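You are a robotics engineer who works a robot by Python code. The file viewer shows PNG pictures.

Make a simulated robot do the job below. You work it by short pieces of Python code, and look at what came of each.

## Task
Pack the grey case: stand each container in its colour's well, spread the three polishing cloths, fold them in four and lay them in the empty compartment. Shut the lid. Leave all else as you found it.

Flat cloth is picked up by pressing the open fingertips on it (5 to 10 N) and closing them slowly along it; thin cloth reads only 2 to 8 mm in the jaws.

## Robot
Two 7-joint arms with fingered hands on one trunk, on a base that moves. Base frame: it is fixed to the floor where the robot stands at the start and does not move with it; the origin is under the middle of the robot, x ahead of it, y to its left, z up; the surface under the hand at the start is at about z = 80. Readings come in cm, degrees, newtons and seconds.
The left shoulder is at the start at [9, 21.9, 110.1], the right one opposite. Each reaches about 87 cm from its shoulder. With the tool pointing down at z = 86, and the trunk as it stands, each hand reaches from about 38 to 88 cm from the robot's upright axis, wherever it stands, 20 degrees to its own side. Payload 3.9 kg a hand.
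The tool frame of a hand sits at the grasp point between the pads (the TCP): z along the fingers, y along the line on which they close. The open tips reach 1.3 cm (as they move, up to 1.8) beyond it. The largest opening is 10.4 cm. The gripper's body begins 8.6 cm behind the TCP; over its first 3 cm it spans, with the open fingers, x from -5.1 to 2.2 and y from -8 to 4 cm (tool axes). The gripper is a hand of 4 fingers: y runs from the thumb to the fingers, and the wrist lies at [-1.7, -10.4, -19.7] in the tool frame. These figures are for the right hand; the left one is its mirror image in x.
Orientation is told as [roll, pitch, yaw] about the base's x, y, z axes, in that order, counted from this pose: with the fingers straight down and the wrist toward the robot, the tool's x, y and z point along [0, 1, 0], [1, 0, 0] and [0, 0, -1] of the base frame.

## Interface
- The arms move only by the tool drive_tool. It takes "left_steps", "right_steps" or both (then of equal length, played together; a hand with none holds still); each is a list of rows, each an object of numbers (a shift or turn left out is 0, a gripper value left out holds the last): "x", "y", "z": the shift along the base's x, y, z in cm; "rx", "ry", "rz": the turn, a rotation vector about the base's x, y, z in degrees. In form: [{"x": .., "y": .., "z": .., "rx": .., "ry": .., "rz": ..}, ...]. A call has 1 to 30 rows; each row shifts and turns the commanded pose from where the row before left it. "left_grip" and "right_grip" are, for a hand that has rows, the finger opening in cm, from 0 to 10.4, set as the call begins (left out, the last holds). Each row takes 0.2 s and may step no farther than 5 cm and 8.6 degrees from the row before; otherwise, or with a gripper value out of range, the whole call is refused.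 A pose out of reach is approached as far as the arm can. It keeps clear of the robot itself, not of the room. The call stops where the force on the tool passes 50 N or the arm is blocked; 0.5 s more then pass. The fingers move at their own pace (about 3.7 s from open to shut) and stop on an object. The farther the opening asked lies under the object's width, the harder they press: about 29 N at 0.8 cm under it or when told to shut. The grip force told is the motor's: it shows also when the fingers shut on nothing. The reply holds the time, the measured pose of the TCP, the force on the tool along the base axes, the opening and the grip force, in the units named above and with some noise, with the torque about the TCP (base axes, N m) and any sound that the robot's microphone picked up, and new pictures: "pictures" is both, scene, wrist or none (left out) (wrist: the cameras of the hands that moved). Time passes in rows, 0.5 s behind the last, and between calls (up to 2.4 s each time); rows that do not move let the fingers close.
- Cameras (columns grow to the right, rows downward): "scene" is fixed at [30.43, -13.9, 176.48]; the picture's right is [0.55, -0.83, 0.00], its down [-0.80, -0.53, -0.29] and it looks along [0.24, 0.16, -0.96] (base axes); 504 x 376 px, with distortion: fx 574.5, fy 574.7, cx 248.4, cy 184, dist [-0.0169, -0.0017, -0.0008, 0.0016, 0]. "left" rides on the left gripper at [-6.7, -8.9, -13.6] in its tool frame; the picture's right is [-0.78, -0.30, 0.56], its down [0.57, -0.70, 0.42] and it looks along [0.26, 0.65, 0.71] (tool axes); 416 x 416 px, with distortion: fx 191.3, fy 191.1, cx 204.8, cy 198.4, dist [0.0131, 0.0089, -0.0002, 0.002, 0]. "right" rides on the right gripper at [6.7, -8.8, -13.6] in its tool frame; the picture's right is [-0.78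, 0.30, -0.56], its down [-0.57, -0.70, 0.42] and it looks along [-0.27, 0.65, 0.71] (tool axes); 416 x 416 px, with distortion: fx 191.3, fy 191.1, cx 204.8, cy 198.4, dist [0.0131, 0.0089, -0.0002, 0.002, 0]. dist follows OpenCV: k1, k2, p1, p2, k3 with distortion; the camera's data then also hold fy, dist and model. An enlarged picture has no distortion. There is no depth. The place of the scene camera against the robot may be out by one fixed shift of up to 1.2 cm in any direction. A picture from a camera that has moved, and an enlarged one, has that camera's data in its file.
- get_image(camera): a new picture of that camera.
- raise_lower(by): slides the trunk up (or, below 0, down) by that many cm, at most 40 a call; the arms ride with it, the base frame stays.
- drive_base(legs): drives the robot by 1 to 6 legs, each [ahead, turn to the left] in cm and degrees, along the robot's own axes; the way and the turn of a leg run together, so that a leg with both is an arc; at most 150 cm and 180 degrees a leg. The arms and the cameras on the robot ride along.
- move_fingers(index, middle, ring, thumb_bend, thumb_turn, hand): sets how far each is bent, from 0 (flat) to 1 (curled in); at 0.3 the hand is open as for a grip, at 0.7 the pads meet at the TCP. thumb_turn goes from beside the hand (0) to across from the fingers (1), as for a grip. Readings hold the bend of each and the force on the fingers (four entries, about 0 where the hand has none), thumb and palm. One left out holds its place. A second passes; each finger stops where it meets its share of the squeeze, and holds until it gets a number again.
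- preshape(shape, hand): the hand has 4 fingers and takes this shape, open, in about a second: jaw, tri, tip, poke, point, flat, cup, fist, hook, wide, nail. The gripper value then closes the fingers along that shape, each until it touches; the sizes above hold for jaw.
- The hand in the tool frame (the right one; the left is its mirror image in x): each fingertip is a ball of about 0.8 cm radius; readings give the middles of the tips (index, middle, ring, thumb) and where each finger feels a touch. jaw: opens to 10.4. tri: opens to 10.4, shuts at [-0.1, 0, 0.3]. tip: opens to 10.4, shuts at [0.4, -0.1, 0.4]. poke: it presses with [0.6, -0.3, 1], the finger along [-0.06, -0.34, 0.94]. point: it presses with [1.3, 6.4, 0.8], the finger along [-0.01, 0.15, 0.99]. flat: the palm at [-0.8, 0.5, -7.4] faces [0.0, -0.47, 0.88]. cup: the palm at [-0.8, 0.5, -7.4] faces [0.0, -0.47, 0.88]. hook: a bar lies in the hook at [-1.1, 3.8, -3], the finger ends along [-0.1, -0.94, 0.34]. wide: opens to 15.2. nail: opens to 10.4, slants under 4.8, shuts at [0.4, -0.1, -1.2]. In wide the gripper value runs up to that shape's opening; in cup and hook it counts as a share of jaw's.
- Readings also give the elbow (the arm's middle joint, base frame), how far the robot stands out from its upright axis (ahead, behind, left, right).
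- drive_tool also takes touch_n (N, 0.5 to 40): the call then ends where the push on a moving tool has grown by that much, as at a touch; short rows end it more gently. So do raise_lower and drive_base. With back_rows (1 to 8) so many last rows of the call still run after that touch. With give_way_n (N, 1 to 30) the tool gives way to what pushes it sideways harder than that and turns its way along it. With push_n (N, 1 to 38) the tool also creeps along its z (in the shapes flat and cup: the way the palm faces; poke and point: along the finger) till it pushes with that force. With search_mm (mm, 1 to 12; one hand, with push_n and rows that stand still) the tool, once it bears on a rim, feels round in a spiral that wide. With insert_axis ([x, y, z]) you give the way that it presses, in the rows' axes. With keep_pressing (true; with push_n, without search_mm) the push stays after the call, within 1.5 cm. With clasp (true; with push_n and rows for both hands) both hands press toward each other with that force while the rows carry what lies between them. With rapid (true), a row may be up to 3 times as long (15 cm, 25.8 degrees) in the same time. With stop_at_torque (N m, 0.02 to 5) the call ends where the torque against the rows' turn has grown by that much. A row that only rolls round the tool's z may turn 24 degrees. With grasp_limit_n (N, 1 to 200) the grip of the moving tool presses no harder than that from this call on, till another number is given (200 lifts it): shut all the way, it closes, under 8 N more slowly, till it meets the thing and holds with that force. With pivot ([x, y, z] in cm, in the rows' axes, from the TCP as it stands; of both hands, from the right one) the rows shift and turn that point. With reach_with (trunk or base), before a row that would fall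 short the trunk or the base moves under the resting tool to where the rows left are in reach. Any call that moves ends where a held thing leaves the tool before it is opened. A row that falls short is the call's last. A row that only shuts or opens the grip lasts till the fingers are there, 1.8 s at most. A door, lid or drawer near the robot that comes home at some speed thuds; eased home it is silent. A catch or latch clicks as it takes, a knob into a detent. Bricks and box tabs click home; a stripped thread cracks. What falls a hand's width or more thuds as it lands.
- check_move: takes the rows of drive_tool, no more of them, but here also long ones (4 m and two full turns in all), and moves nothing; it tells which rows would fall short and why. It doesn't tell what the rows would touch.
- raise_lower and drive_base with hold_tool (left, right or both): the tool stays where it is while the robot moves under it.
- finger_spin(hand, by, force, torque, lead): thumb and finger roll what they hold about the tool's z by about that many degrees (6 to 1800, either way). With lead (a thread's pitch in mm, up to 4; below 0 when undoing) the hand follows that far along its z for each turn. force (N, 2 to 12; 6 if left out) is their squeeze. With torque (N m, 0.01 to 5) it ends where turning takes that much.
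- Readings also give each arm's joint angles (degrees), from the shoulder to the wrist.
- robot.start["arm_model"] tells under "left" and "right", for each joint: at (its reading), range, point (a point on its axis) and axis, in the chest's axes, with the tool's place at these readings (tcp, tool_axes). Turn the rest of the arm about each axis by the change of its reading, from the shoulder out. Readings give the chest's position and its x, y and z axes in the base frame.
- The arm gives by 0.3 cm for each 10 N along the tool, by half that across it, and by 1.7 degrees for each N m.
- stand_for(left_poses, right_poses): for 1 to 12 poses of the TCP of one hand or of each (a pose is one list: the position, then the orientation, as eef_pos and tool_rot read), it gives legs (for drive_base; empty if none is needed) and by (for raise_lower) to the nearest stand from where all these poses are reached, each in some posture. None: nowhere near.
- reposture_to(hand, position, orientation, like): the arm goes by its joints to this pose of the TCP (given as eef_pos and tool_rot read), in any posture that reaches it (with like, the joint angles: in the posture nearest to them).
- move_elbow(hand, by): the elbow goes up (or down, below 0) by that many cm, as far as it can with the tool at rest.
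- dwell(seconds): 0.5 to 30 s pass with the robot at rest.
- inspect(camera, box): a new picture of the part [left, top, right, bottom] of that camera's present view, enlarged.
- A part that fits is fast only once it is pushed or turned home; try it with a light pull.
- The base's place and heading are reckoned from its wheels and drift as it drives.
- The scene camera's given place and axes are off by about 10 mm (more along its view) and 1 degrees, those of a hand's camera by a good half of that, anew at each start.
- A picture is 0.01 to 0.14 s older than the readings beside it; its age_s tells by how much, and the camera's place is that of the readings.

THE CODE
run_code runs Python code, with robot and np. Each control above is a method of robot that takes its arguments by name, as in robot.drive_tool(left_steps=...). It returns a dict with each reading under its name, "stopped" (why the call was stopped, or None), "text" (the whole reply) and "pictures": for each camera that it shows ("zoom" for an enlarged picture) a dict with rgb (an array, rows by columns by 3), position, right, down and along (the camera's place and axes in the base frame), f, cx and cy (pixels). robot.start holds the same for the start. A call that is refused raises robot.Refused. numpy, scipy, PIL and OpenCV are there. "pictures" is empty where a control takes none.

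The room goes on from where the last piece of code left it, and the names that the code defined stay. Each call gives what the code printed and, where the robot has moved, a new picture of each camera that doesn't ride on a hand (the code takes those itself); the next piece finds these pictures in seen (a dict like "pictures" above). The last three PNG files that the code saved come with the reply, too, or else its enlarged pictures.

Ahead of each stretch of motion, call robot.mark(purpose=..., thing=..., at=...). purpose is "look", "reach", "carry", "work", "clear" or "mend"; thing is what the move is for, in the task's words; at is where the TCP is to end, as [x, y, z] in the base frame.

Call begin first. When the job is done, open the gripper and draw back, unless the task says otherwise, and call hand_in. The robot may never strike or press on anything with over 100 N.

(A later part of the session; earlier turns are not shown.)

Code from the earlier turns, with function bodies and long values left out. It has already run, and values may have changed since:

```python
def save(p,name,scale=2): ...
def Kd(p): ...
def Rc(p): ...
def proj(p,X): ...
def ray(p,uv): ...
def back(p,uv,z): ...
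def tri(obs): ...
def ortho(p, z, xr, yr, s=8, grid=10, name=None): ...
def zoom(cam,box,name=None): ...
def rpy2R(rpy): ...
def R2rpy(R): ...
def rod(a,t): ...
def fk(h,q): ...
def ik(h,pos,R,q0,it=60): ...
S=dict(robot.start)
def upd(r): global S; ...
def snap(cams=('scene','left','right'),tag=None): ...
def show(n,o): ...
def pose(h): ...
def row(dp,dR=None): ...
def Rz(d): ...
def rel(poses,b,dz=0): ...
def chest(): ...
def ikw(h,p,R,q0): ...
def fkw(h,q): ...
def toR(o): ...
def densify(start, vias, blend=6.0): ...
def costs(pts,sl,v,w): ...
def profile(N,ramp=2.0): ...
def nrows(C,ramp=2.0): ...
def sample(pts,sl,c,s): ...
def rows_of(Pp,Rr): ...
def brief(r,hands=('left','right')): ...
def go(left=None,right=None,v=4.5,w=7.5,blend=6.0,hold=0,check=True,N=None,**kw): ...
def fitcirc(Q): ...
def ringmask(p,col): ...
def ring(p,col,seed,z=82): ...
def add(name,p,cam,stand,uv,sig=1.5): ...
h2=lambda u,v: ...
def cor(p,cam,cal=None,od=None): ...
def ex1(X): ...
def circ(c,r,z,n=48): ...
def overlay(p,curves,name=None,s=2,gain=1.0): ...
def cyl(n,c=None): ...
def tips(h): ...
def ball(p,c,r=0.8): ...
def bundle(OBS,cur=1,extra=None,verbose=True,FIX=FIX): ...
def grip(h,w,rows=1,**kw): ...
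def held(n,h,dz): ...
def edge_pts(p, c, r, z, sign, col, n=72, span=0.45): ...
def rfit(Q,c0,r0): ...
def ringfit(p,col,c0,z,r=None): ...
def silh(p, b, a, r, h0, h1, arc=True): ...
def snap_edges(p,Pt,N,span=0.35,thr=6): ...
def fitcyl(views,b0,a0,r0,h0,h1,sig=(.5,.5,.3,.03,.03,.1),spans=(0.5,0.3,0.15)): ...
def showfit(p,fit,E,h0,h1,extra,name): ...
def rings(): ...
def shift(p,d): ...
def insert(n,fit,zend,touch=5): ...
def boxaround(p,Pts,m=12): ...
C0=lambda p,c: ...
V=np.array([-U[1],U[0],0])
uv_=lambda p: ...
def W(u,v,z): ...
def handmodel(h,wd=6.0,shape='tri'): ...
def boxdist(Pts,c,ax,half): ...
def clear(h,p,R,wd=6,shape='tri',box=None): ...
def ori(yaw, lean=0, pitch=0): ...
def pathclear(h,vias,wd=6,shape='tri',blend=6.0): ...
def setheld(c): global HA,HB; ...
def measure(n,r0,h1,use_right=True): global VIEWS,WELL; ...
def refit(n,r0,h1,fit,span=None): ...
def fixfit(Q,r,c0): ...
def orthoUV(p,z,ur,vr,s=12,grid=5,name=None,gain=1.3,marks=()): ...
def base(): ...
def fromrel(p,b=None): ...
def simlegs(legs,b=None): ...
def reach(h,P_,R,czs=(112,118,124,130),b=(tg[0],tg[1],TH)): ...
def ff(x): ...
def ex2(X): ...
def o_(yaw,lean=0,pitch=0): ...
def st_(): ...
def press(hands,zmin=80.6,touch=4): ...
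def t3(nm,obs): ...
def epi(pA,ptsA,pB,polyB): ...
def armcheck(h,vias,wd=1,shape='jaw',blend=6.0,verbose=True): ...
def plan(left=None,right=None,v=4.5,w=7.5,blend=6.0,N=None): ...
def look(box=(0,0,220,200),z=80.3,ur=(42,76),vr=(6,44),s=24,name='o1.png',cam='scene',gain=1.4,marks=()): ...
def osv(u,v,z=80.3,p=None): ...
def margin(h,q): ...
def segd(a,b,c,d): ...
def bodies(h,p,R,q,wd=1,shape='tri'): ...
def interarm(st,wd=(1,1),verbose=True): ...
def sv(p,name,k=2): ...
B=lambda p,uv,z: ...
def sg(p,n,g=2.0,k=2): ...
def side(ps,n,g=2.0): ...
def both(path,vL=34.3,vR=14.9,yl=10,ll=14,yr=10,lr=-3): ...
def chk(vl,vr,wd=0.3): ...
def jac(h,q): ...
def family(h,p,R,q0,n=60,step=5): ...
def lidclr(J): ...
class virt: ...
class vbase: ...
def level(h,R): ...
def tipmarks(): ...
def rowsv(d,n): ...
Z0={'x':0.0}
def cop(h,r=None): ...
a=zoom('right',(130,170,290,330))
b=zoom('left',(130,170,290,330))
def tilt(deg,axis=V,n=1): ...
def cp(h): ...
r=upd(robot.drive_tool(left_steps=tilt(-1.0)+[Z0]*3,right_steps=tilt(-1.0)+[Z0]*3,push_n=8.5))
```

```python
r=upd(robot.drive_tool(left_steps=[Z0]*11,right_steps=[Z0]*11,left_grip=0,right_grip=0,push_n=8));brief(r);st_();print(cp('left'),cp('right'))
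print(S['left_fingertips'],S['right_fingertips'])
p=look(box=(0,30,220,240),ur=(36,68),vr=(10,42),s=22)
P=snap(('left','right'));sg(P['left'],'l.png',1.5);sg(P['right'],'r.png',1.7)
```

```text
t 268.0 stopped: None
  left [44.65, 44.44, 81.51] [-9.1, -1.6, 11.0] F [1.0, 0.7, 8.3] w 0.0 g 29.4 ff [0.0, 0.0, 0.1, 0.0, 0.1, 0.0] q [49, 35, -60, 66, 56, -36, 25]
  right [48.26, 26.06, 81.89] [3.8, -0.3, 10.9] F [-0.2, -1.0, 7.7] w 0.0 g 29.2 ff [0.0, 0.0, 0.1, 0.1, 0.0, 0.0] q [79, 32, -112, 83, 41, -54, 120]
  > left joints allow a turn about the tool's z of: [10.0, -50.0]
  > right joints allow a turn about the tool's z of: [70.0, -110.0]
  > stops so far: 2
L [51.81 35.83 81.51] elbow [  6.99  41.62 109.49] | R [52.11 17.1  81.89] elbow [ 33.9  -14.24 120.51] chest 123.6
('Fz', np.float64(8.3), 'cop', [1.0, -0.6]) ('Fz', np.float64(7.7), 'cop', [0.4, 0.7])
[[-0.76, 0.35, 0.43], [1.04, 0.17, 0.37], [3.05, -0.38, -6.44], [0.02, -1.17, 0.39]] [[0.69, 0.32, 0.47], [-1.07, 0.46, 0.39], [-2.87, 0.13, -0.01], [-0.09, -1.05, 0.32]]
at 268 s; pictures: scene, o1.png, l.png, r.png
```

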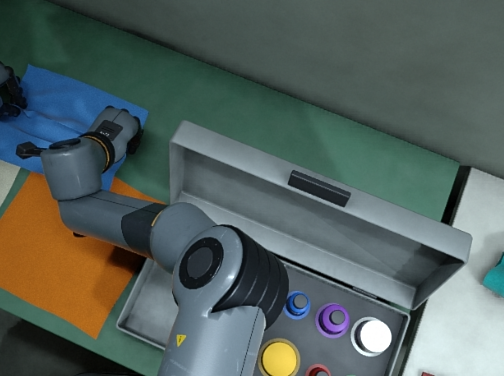

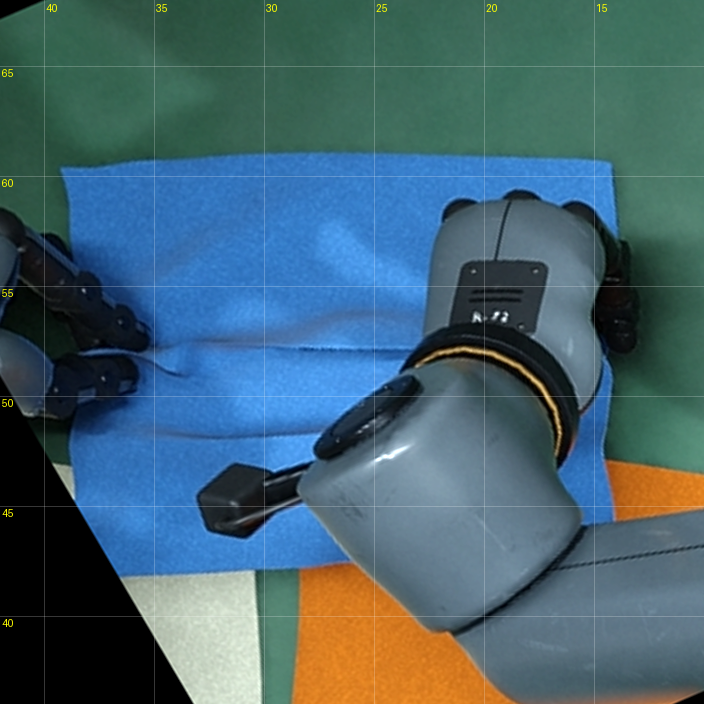

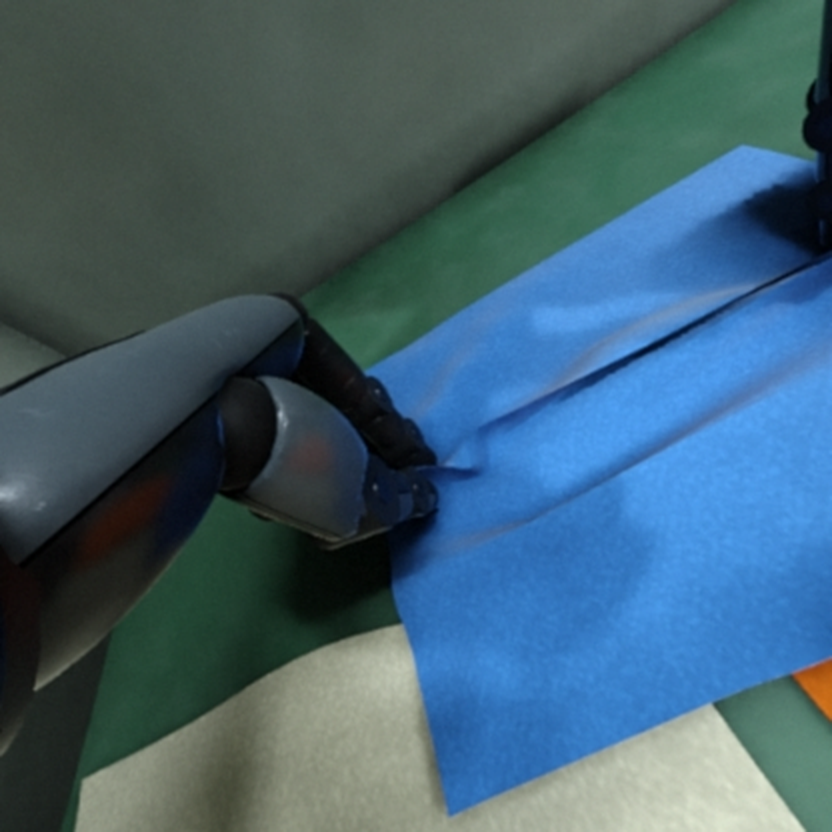

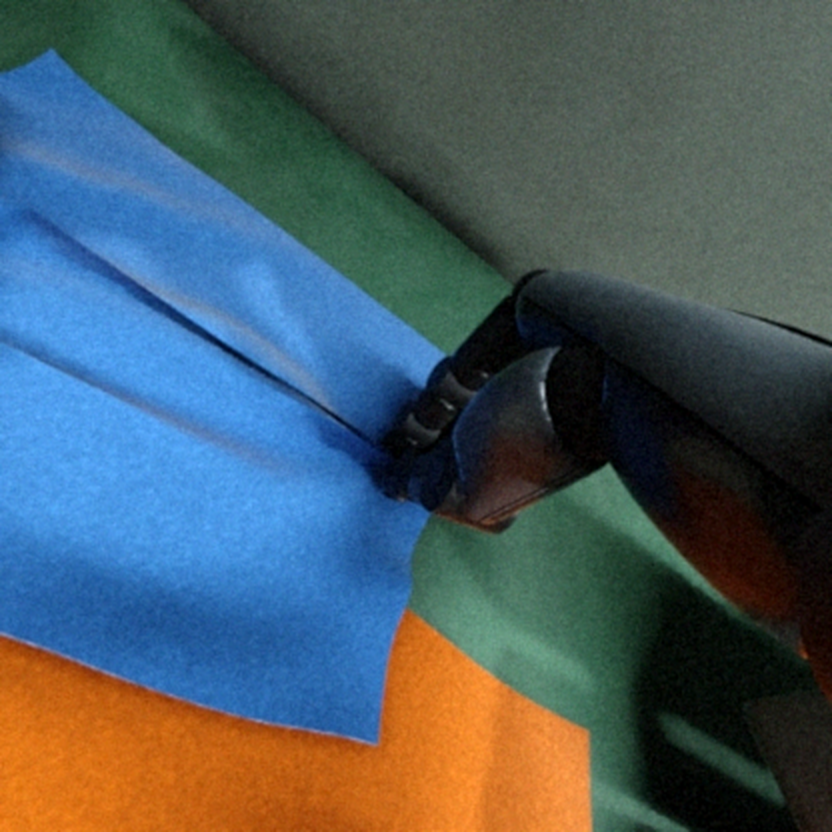

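```python
robot.mark(purpose='work',thing='blue polishing cloth',at=W(53,26.5,93.5).tolist())
vl=[(W(51.9,35.9,88),o_(1,9,3),3),(W(53.5,36.0,93.5),o_(1,9,6))];vr=[(W(52.1,17.05,88.4),o_(1,-4,2),3),(W(53.6,17.0,93.9),o_(1,-4,5))]
r=go(vl,vr,v=1.8);st_()
P=snap();sg(P['left'],'l.png',1.5);sg(P['right'],'r.png',1.7);sg(zoom('scene',(0,30,200,180)),'z1.png',1.4)
```

```text
t 270.3 stopped: None
  left [46.19, 44.95, 92.86] [-9.3, -5.7, 11.1] F [-0.4, -0.9, -0.4] w 0.0 g 28.9 ff [0.1, 0.0, 0.0, 0.0, 0.0, 0.1] q [53, 43, -55, 80, 56, -44, 30]
  right [49.66, 26.23, 93.35] [3.9, -4.4, 11.5] F [-0.2, 0.8, -0.3] w 0.0 g 29.2 ff [0.1, 0.1, 0.0, 0.0, 0.0, 0.0] q [90, 42, -108, 97, 45, -61, 116]
  > left joints allow a turn about the tool's z of: [50.0, -50.0]
  > right joints allow a turn about the tool's z of: [90.0, -140.0]
  > stops so far: 2
L [53.42 36.06 92.86] elbow [  6.1   44.63 112.81] | R [53.52 17.02 93.35] elbow [ 34.42 -17.08 127.29] chest 123.3
at 272 s; pictures: scene, l.png, r.png, z1.png
```

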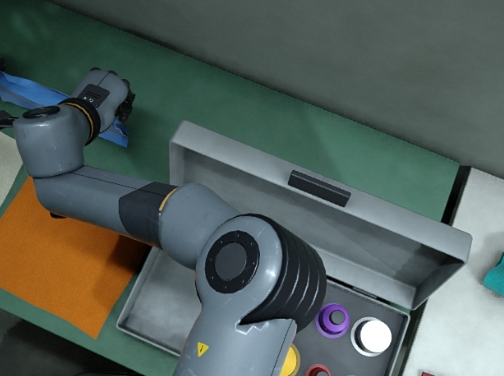

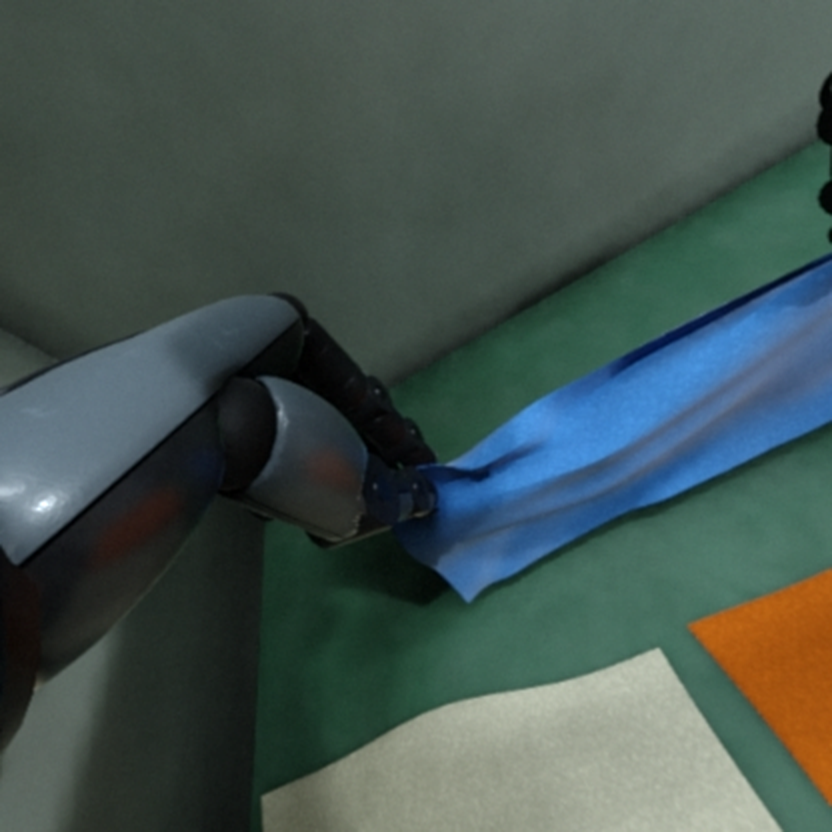

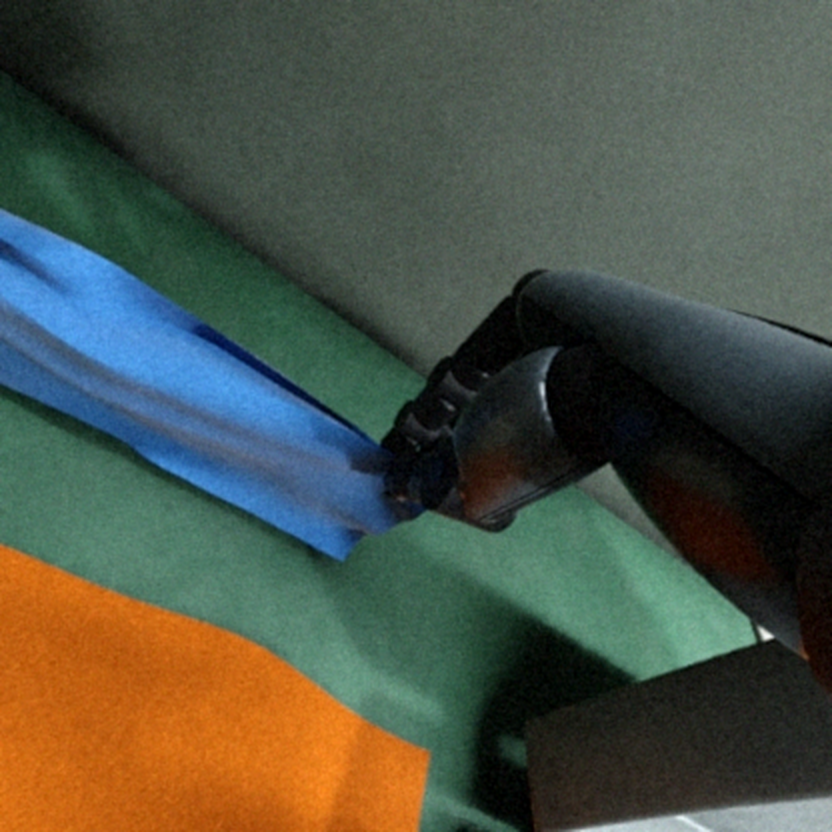

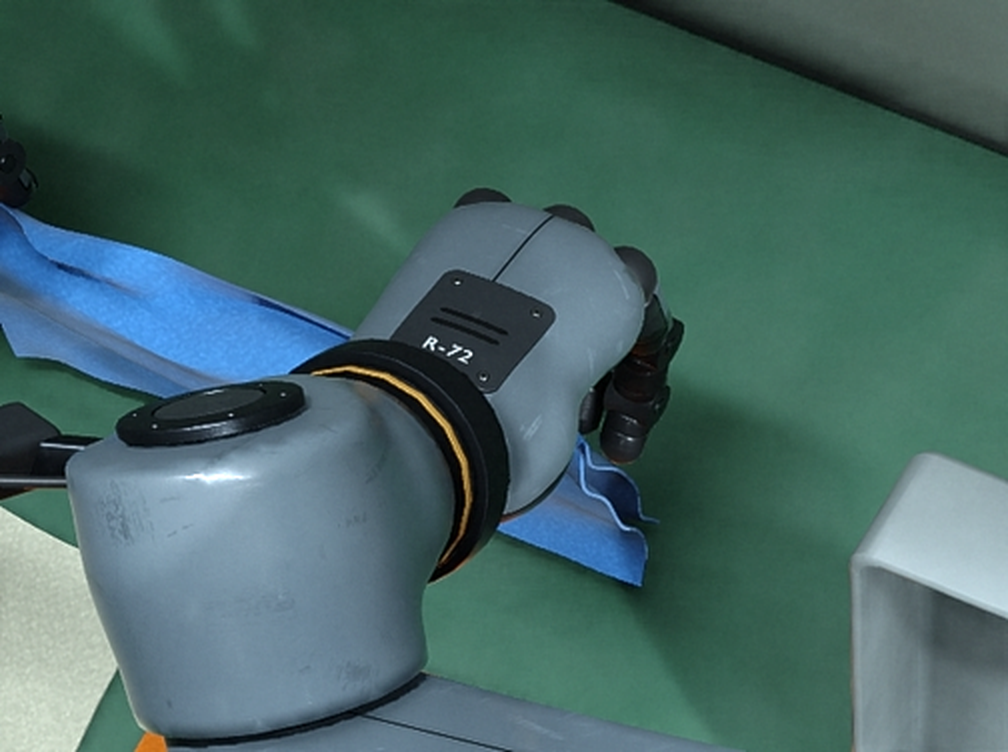

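```python
c=zoom('scene',(95,105,145,155));sg(c,'z1.png',1.6);cc=cor(c,'scene')
a=zoom('right',(120,190,250,320));b=zoom('left',(170,200,300,330));side([b,a],'z2.png',2.0);ca=cor(a,'right');cb=cor(b,'left')
c2=zoom('scene',(0,55,70,125));sg(c2,'z3.png',1.6);cc2=cor(c2,'scene')
```

```text
at 272 s; pictures: z1.png, z2.png, z3.png
```

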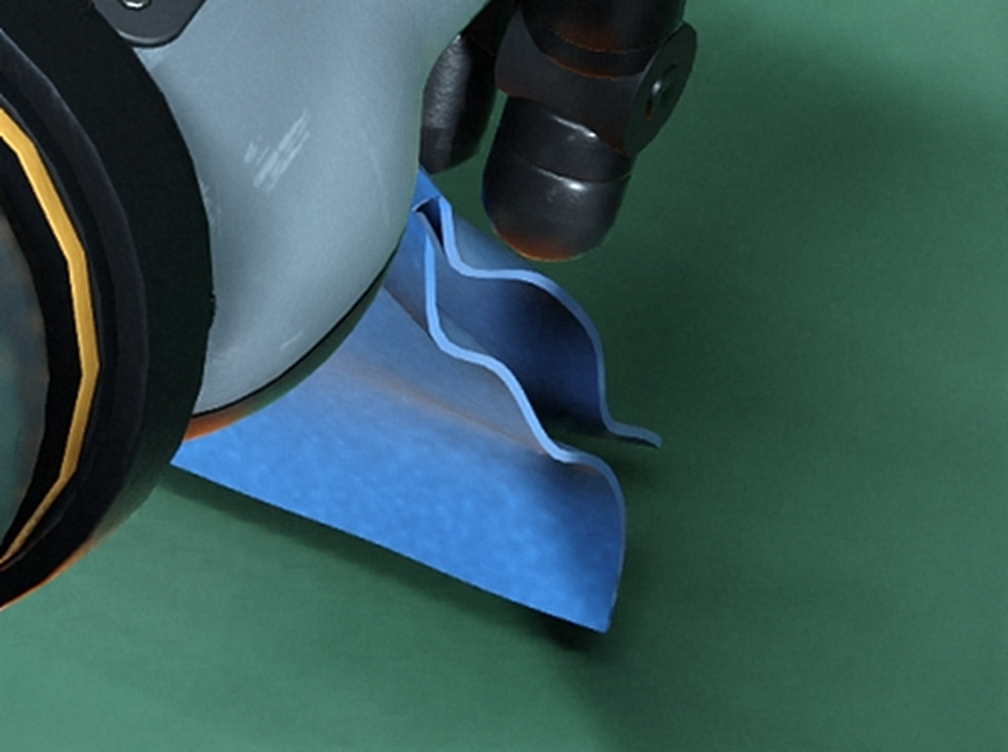

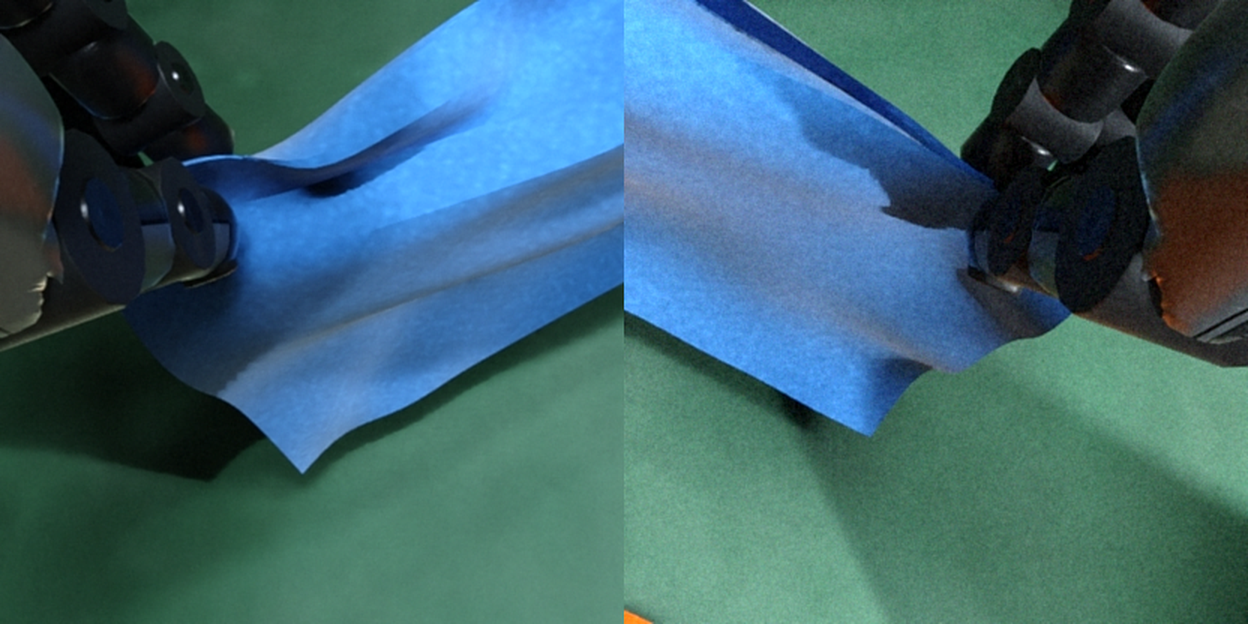

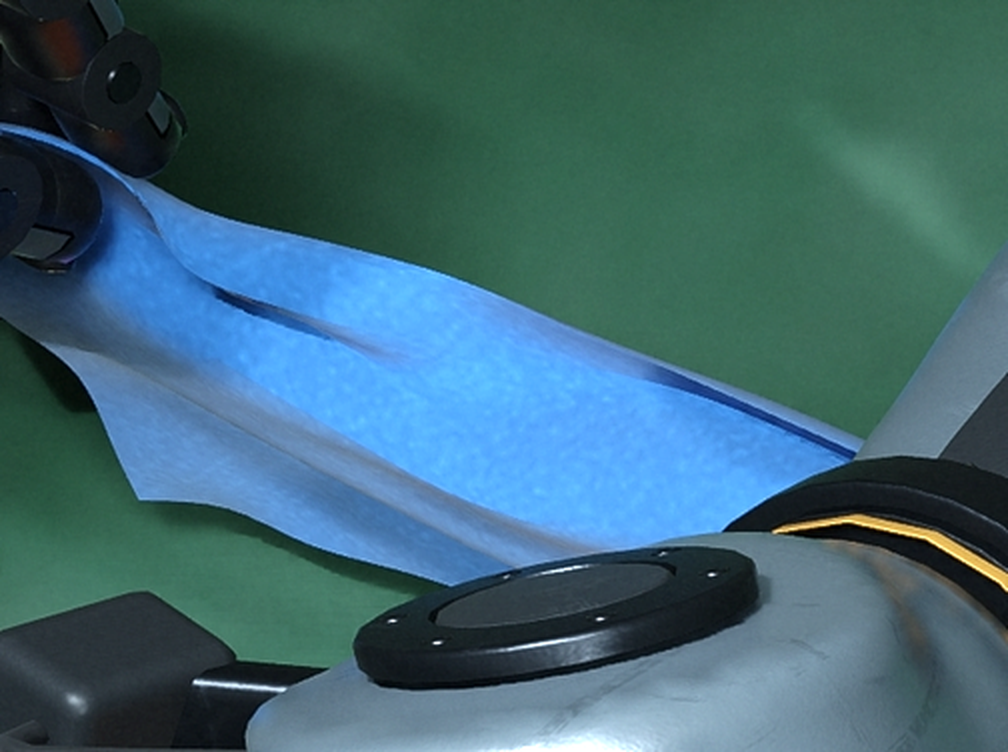

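```python
k=1.5
t3('near R corner',[(cc,h2(608,632)),(ca,((871-624)/k-.2,436/k-.2))]);t3('near L corner',[(cc2,h2(138,499)),(cb,(303/k-.2,473/k-.2))])
def onv(p,uv,vv):
    d=ray(p,uv)[0];o=np.array(p['position']);t=(vv-o@V)/(d@V);return uv_(o+d*t).round(1).tolist()
for vv in (14.5,):
    print('near',[onv(cc,h2(*x),vv) for x in [(430,230),(432,330),(480,360),(520,400),(560,455),(610,470),(622,550),(608,632)]])
    print('far',[onv(cc,h2(*x),vv) for x in [(442,200),(452,262),(530,277),(590,330),(604,420),(660,441)]])
```

```text
near R corner [52.58 14.39 81.53] [0.03 0.03]
near L corner [50.91 37.87 83.36] [0.17 0.17]
near [[53.2, 14.5, 92.0], [52.6, 14.5, 90.6], [52.9, 14.5, 89.0], [53.1, 14.5, 87.3], [53.2, 14.5, 85.4], [53.8, 14.5, 83.7], [53.4, 14.5, 82.1], [52.6, 14.5, 81.2]]
far [[53.5, 14.5, 92.1], [53.2, 14.5, 91.0], [54.0, 14.5, 88.8], [54.5, 14.5, 86.4], [54.0, 14.5, 84.6], [54.6, 14.5, 82.6]]
at 272 s; pictures: none, as the robot has not moved
```

```python
def both2(path,vL,vR,yl=1,ll=9,yr=1,lr=-4,dzr=0.35):
    vl=[(W(p[0],vL+(p[4] if len(p)>4 else 0),p[1]),o_(yl,ll,p[2]),p[3]) for p in path];vr=[(W(p[0],vR+(p[4] if len(p)>4 else 0),p[1]+dzr),o_(yr,lr,p[2]),p[3]) for p in path]
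    return vl,vr
vl1,vr1=both2([(46.8,93.6,6,0,1.5)],36.1,16.95)
vl2,vr2=both2([(50.3,91.0,6,2,1.5),(53.3,88.6,7,2,1.5),(59.4,82.6,8,0,1.5)],36.1,16.95)
chk(vl1+vl2,vr1+vr2)
```

```text
left {'side_elbow': (3.1, [47.0, 38.0, 94.0]), 'table': (1.8, [59.0, 38.0, 83.0])} ikerr 0.03 q [59, 22, -58, 39, 72, -29, 4] elbow [ 13.  36. 111.]
right {'lid_hand': (7.7, [59.0, 18.0, 83.0]), 'lid_arm': (4.0, [59.0, 18.0, 83.0]), 'table': (2.1, [59.0, 18.0, 83.0])} ikerr 0.03 q [80, 28, -113, 70, 38, -50, 119] elbow [ 33. -12. 120.]
rows 7 interarm 3.3
every row is in reach
at 272 s; pictures: scene
```

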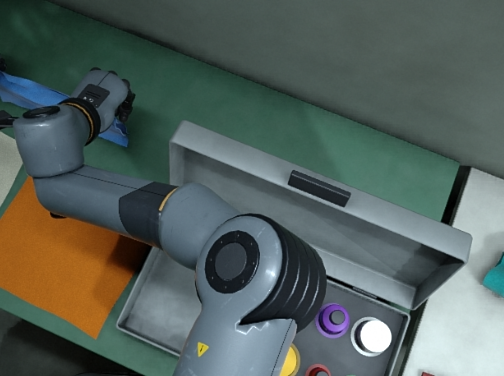

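```python
robot.mark(purpose='work',thing='blue polishing cloth',at=W(59.4,28,82.6).tolist())
r=go(vl1,vr1,N=6)
vl2,vr2=both2([(50.3,91.0,5,2,1.5),(53.3,88.6,4,2,1.5),(59.4,82.6,3,0,1.5)],36.15,16.9)
r=go(vl2,vr2,v=2.2);st_()
p=look(box=(0,10,220,220),ur=(42,68),vr=(10,44),s=26)
P=snap(('left','right'));sg(P['left'],'l.png',1.5);sg(P['right'],'r.png',1.7)
```

```text
t 273.9 stopped: None
  left [39.45, 45.31, 93.57] [-8.9, -5.9, 11.5] F [0.0, -1.4, -0.1] w 0.0 g 29.0 ff [0.1, 0.0, 0.0, 0.0, 0.1, 0.0] q [44, 55, -52, 97, 53, -45, 36]
  right [42.83, 26.46, 93.92] [4.1, -5.9, 11.0] F [0.1, 1.1, -0.2] w 0.0 g 29.6 ff [0.1, 0.0, 0.1, 0.0, 0.0, 0.0] q [92, 41, -108, 107, 42, -70, 126]
  > left joints allow a turn about the tool's z of: [90.0, -50.0]
  > right joints allow a turn about the tool's z of: [80.0, -200.0]
  > stops so far: 2
left hand would fall short: row 10 (row 10: the arm is stretched; short by 0.7 cm and 0.0 degrees; the last pose is in reach with the trunk moved by -5.0 cm; with reach_with the robot looks for a place from which the rows are in reach)
left fingertips at the last pose, as now bent (base frame): [[52.2, 46.9, 82.4], [51.8, 48.7, 82.2], [50.3, 51.3, 88.5], [50.6, 47.3, 82.2]]
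right fingertips at the last pose, as now bent (base frame): [[55.4, 29.4, 82.7], [55.9, 27.6, 82.5], [55.9, 25.8, 82.8], [54.2, 28.3, 82.6]]
Traceback (most recent call last):
  File "code147", line 4, in <module>
    r=go(vl2,vr2,v=2.2);st_()
  File "code15", line 62, in go
    if 'fall short' in t: print(t); raise RuntimeError('short')
                                    ^^^^^^^^^^^^^^^^^^^^^^^^^^^
RuntimeError: short
at 274 s; pictures: scene
```

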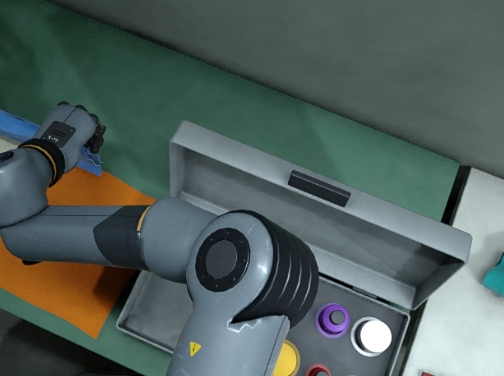

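```python
vl2,vr2=both2([(50.3,91.0,6,2,1.5),(53.3,88.6,7,2,1.5),(59.3,82.6,8,0,1.5)],36.15,16.9)
r=go(vl2,vr2,v=2.2);st_()
p=look(box=(0,10,220,220),ur=(42,68),vr=(10,44),s=26)
P=snap(('left','right'));sg(P['left'],'l.png',1.5);sg(P['right'],'r.png',1.7)
```

```text
t 277.0 stopped: None
  left [51.62, 47.52, 82.6] [-9.0, -7.9, 11.2] F [-0.2, -1.8, -0.5] w 0.0 g 29.3 ff [0.1, 0.1, 0.0, 0.0, 0.1, 0.1] q [61, 19, -57, 32, 76, -29, -3]
  right [55.02, 28.59, 83.13] [3.9, -8.2, 11.3] F [-0.2, 1.5, 1.7] w 0.0 g 29.1 ff [0.0, 0.1, 0.1, 0.0, 0.0, 0.1] q [79, 27, -113, 68, 37, -50, 118]
  > left joints allow a turn about the tool's z of: [0.0, 0.0]
  > right joints allow a turn about the tool's z of: [50.0, -90.0]
  > stops so far: 2
L [59.22 37.63 82.6 ] elbow [ 13.99  34.28 112.1 ] | R [59.21 18.39 83.13] elbow [ 33.24 -11.77 119.21] chest 123.6
at 277 s; pictures: scene, o1.png, l.png, r.png
```

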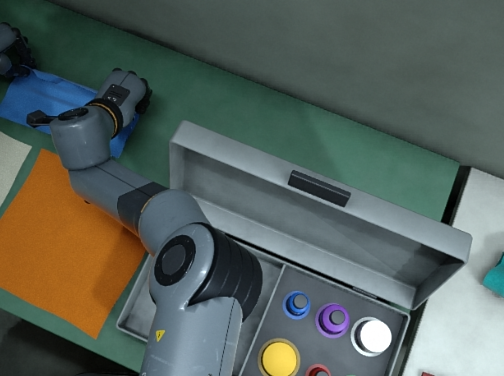

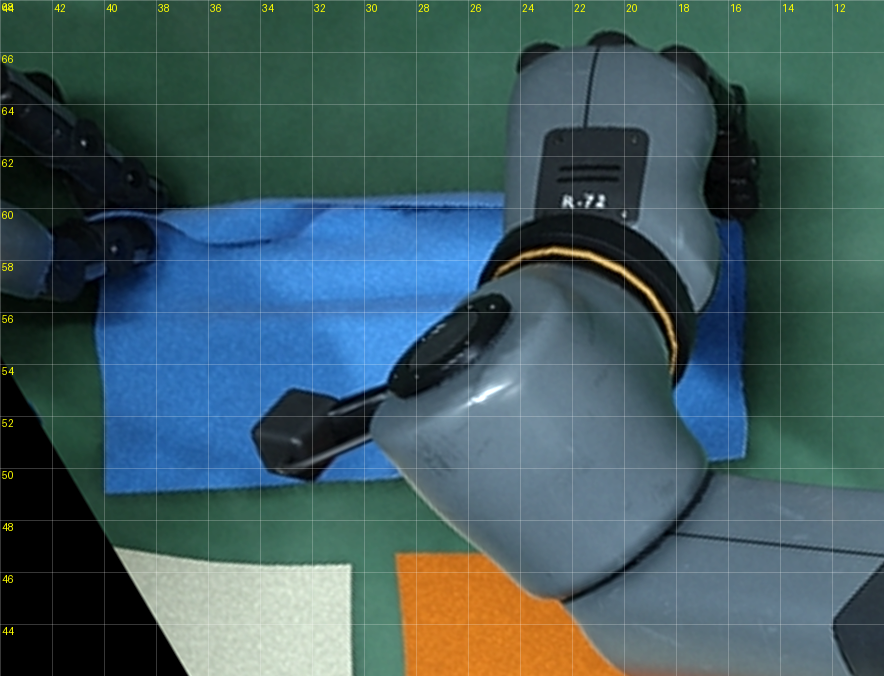

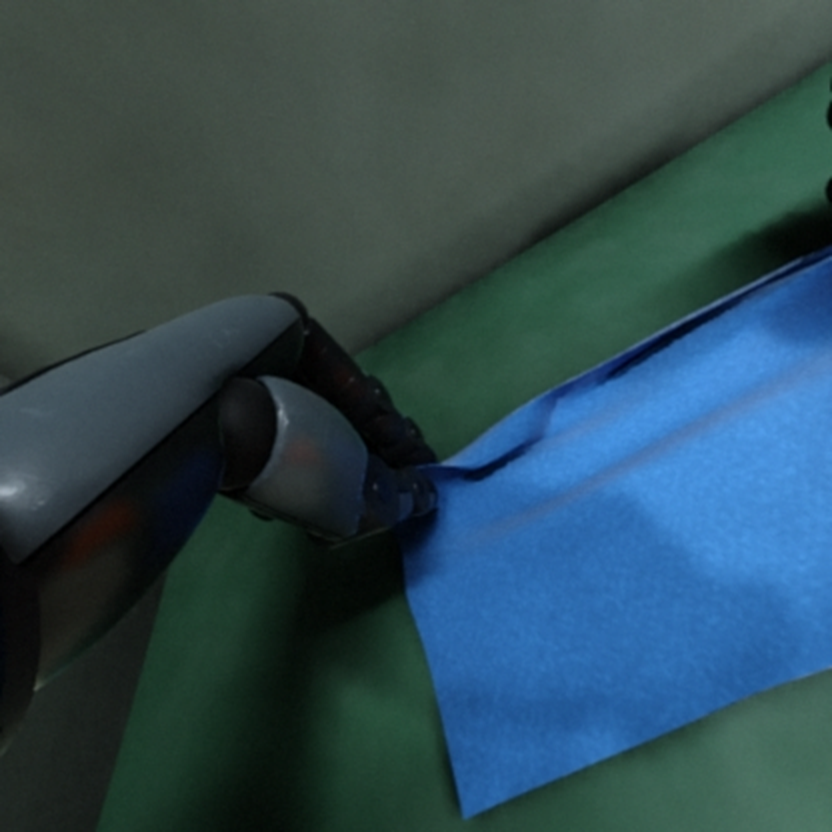

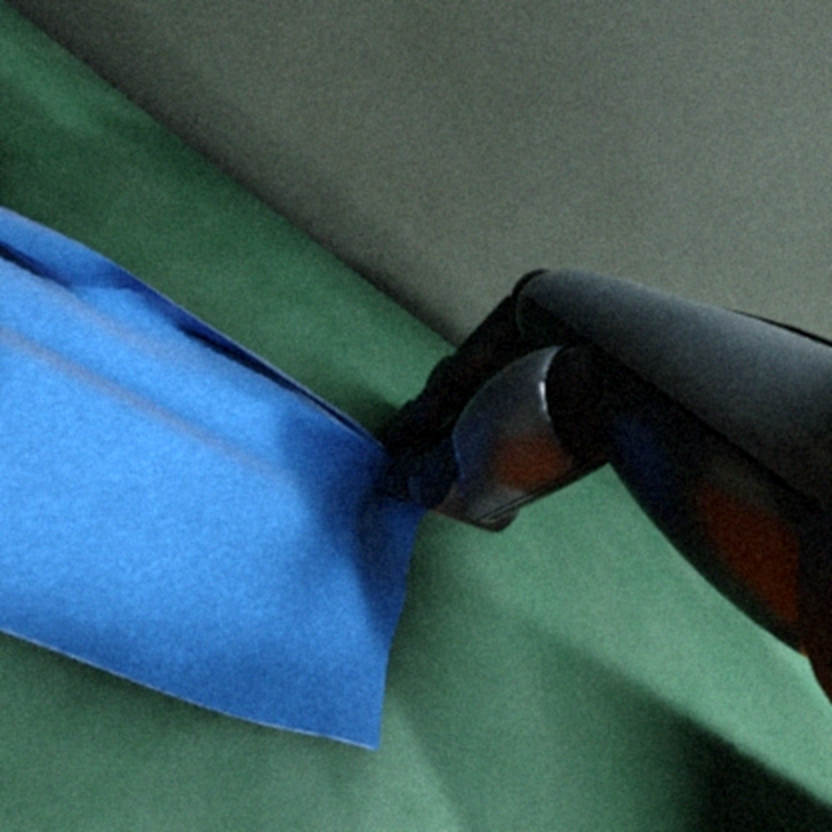

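```python
c=zoom('scene',(105,115,155,165));sg(c,'z1.png',1.6)
a=zoom('right',(140,230,290,380));b=zoom('left',(170,260,320,410));side([b,a],'z2.png',2.0)
c2=zoom('scene',(0,65,60,125));sg(c2,'z3.png',1.6)
r=upd(robot.dwell(seconds=0.5));print(r['right_mean force'],r['left_mean force'])
```

```text
[-0.16, 1.5, 2.0] [-0.12, -1.64, -0.28]
at 278 s; pictures: scene, z1.png, z2.png, z3.png
```

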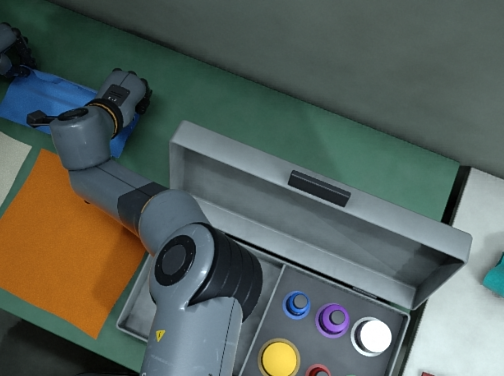

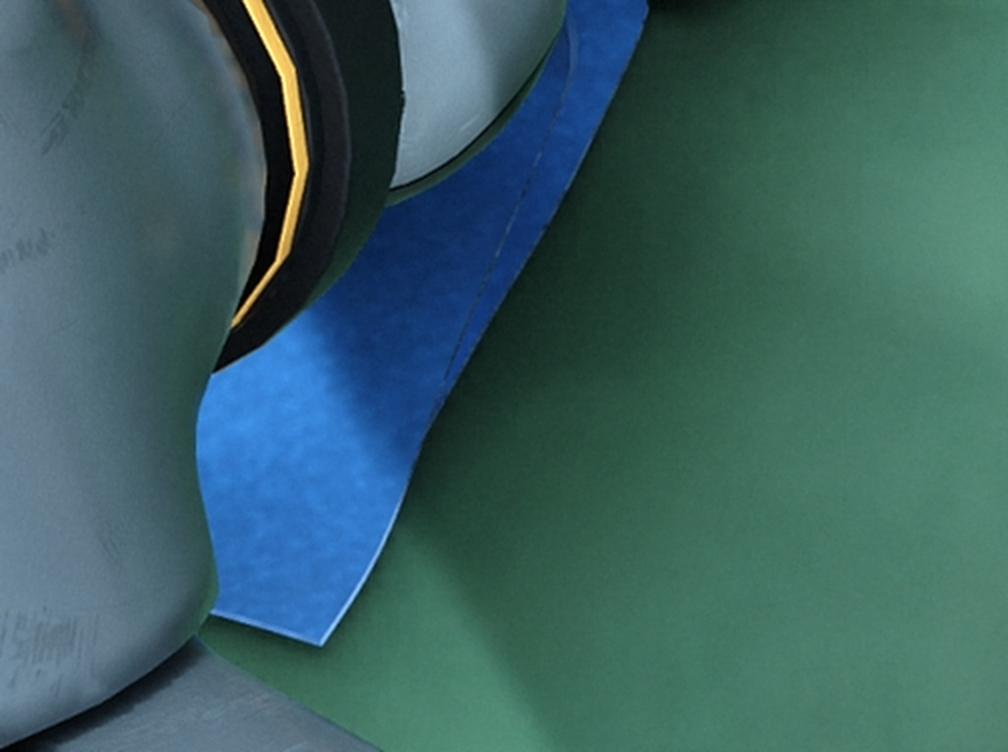

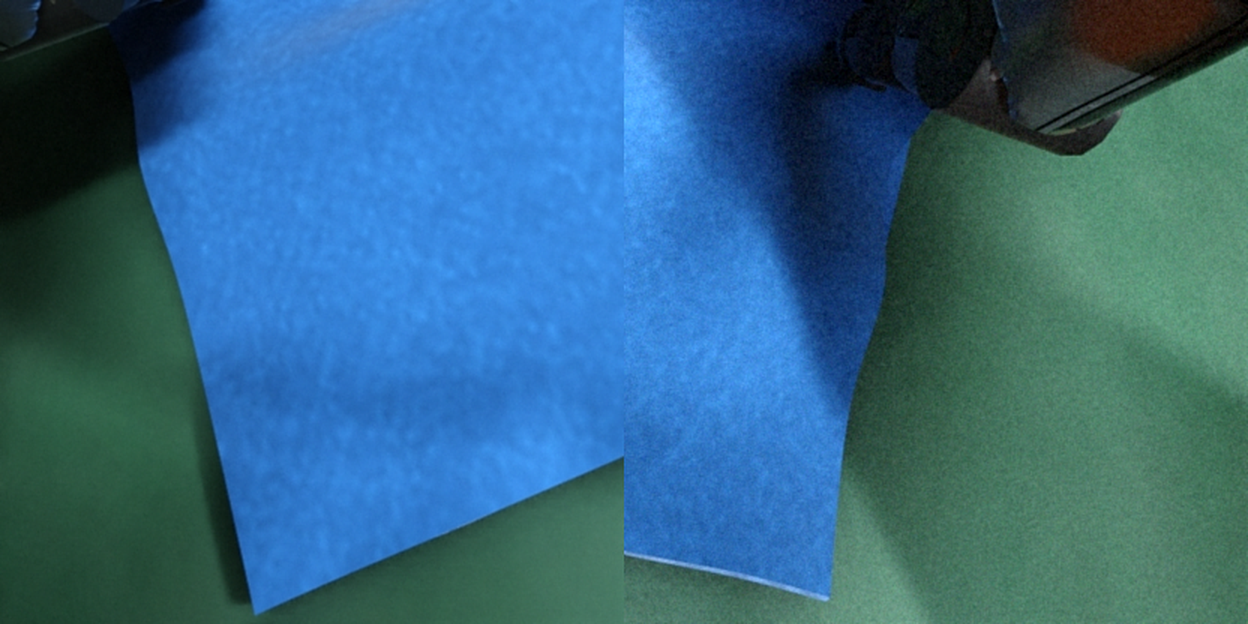

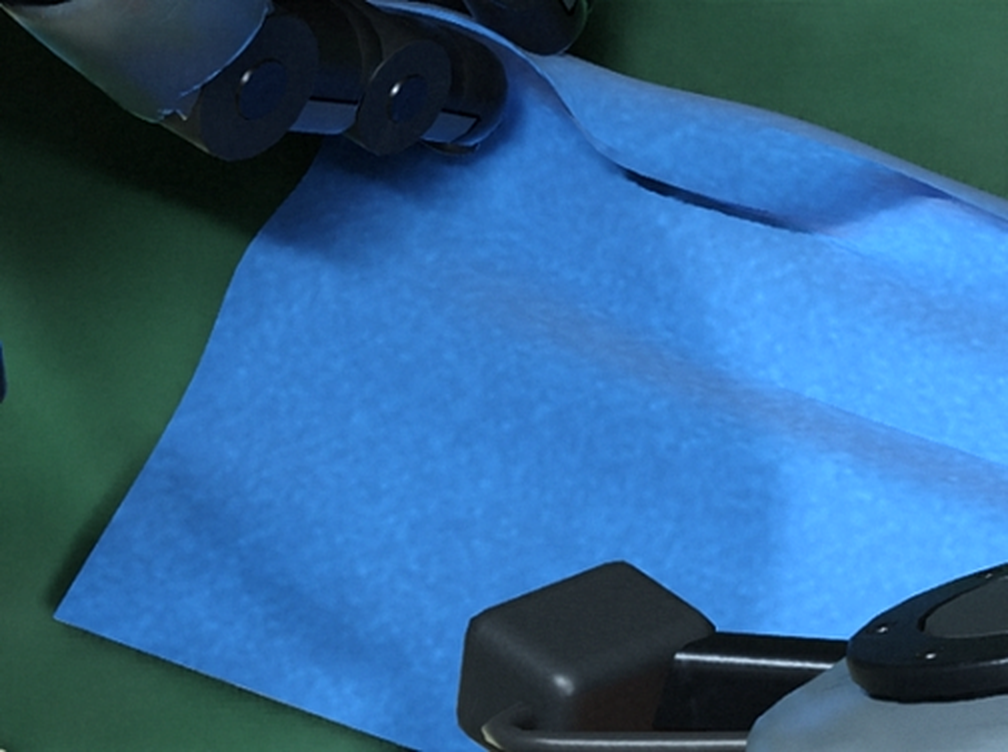

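```python
print(r['right_wrist_torque'],r['left_wrist_torque'],cp('right'),r['right_fingertips'])
ps=cor(snap(('scene',))['scene'],'scene')
c=zoom('scene',(150,105,230,185));cc=cor(c,'scene');sg(c,'z1.png',1.2)
def onz(p,uv,z): return uv_(back(p,uv,z)[0]).round(1).tolist()
c=cor(zoom('scene',(105,115,155,165)),'scene')
print('bottom layer edge',[onz(c,h2(*x),80.35) for x in [(645,12),(560,200),(445,392),(420,445)]],'top corner',onz(c,h2(321,645),81.2))
```

```text
[0.05, 0.04, 0.03] [-0.01, -0.09, 0.02] ('Fz', np.float64(2.2), 'cop', [-1.4, 2.6]) [[0.69, 0.32, 0.47], [-1.07, 0.46, 0.39], [-2.98, 0.01, 0.03], [-0.09, -1.05, 0.32]]
bottom layer edge [[59.2, 15.4, 80.4], [56.6, 15.3, 80.4], [53.8, 15.4, 80.4], [53.1, 15.4, 80.4]] top corner [50.2, 15.0, 81.2]
at 278 s; pictures: z1.png
```

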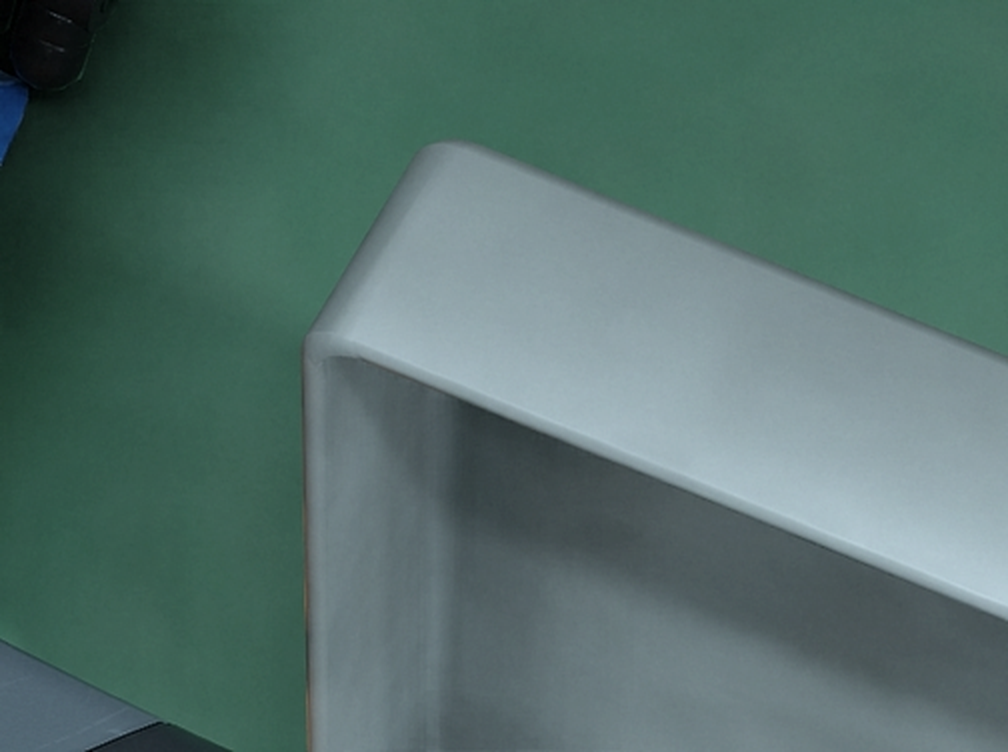

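```python
robot.mark(purpose='clear',thing='blue polishing cloth',at=W(59.8,28,84.3).tolist())
vl2,vr2=both2([(59.9,84.2,9,0,1.5)],36.15,16.9)
r=go(vl2,vr2,N=7,hold=1,left_grip=5,right_grip=5);st_()
p=look(box=(0,10,220,220),ur=(42,68),vr=(10,44),s=26)
P=snap(('left','right'));sg(P['left'],'l.png',1.5);sg(P['right'],'r.png',1.7)
```

```text
t 279.4 stopped: None
  left [52.28, 47.68, 84.18] [-9.0, -9.0, 11.3] F [-0.3, 0.1, -0.4] w 4.94 g 0.0 ff [0.1, 0.0, 0.0, 0.1, 0.0, 0.0] q [61, 20, -57, 36, 74, -29, 1]
  right [55.77, 28.65, 84.47] [4.3, -9.1, 11.2] F [0.0, -0.2, -0.3] w 5.02 g 0.1 ff [0.0, 0.0, 0.1, 0.0, 0.0, 0.0] q [79, 28, -112, 70, 37, -50, 118]
  > left joints allow a turn about the tool's z of: [0.0, 0.0]
  > right joints allow a turn about the tool's z of: [50.0, -100.0]
  > stops so far: 2
L [59.9  37.67 84.18] elbow [ 13.63  35.02 112.31] | R [59.96 18.32 84.47] elbow [ 33.46 -12.32 119.9 ] chest 123.6
at 279 s; pictures: scene, o1.png, l.png, r.png
```

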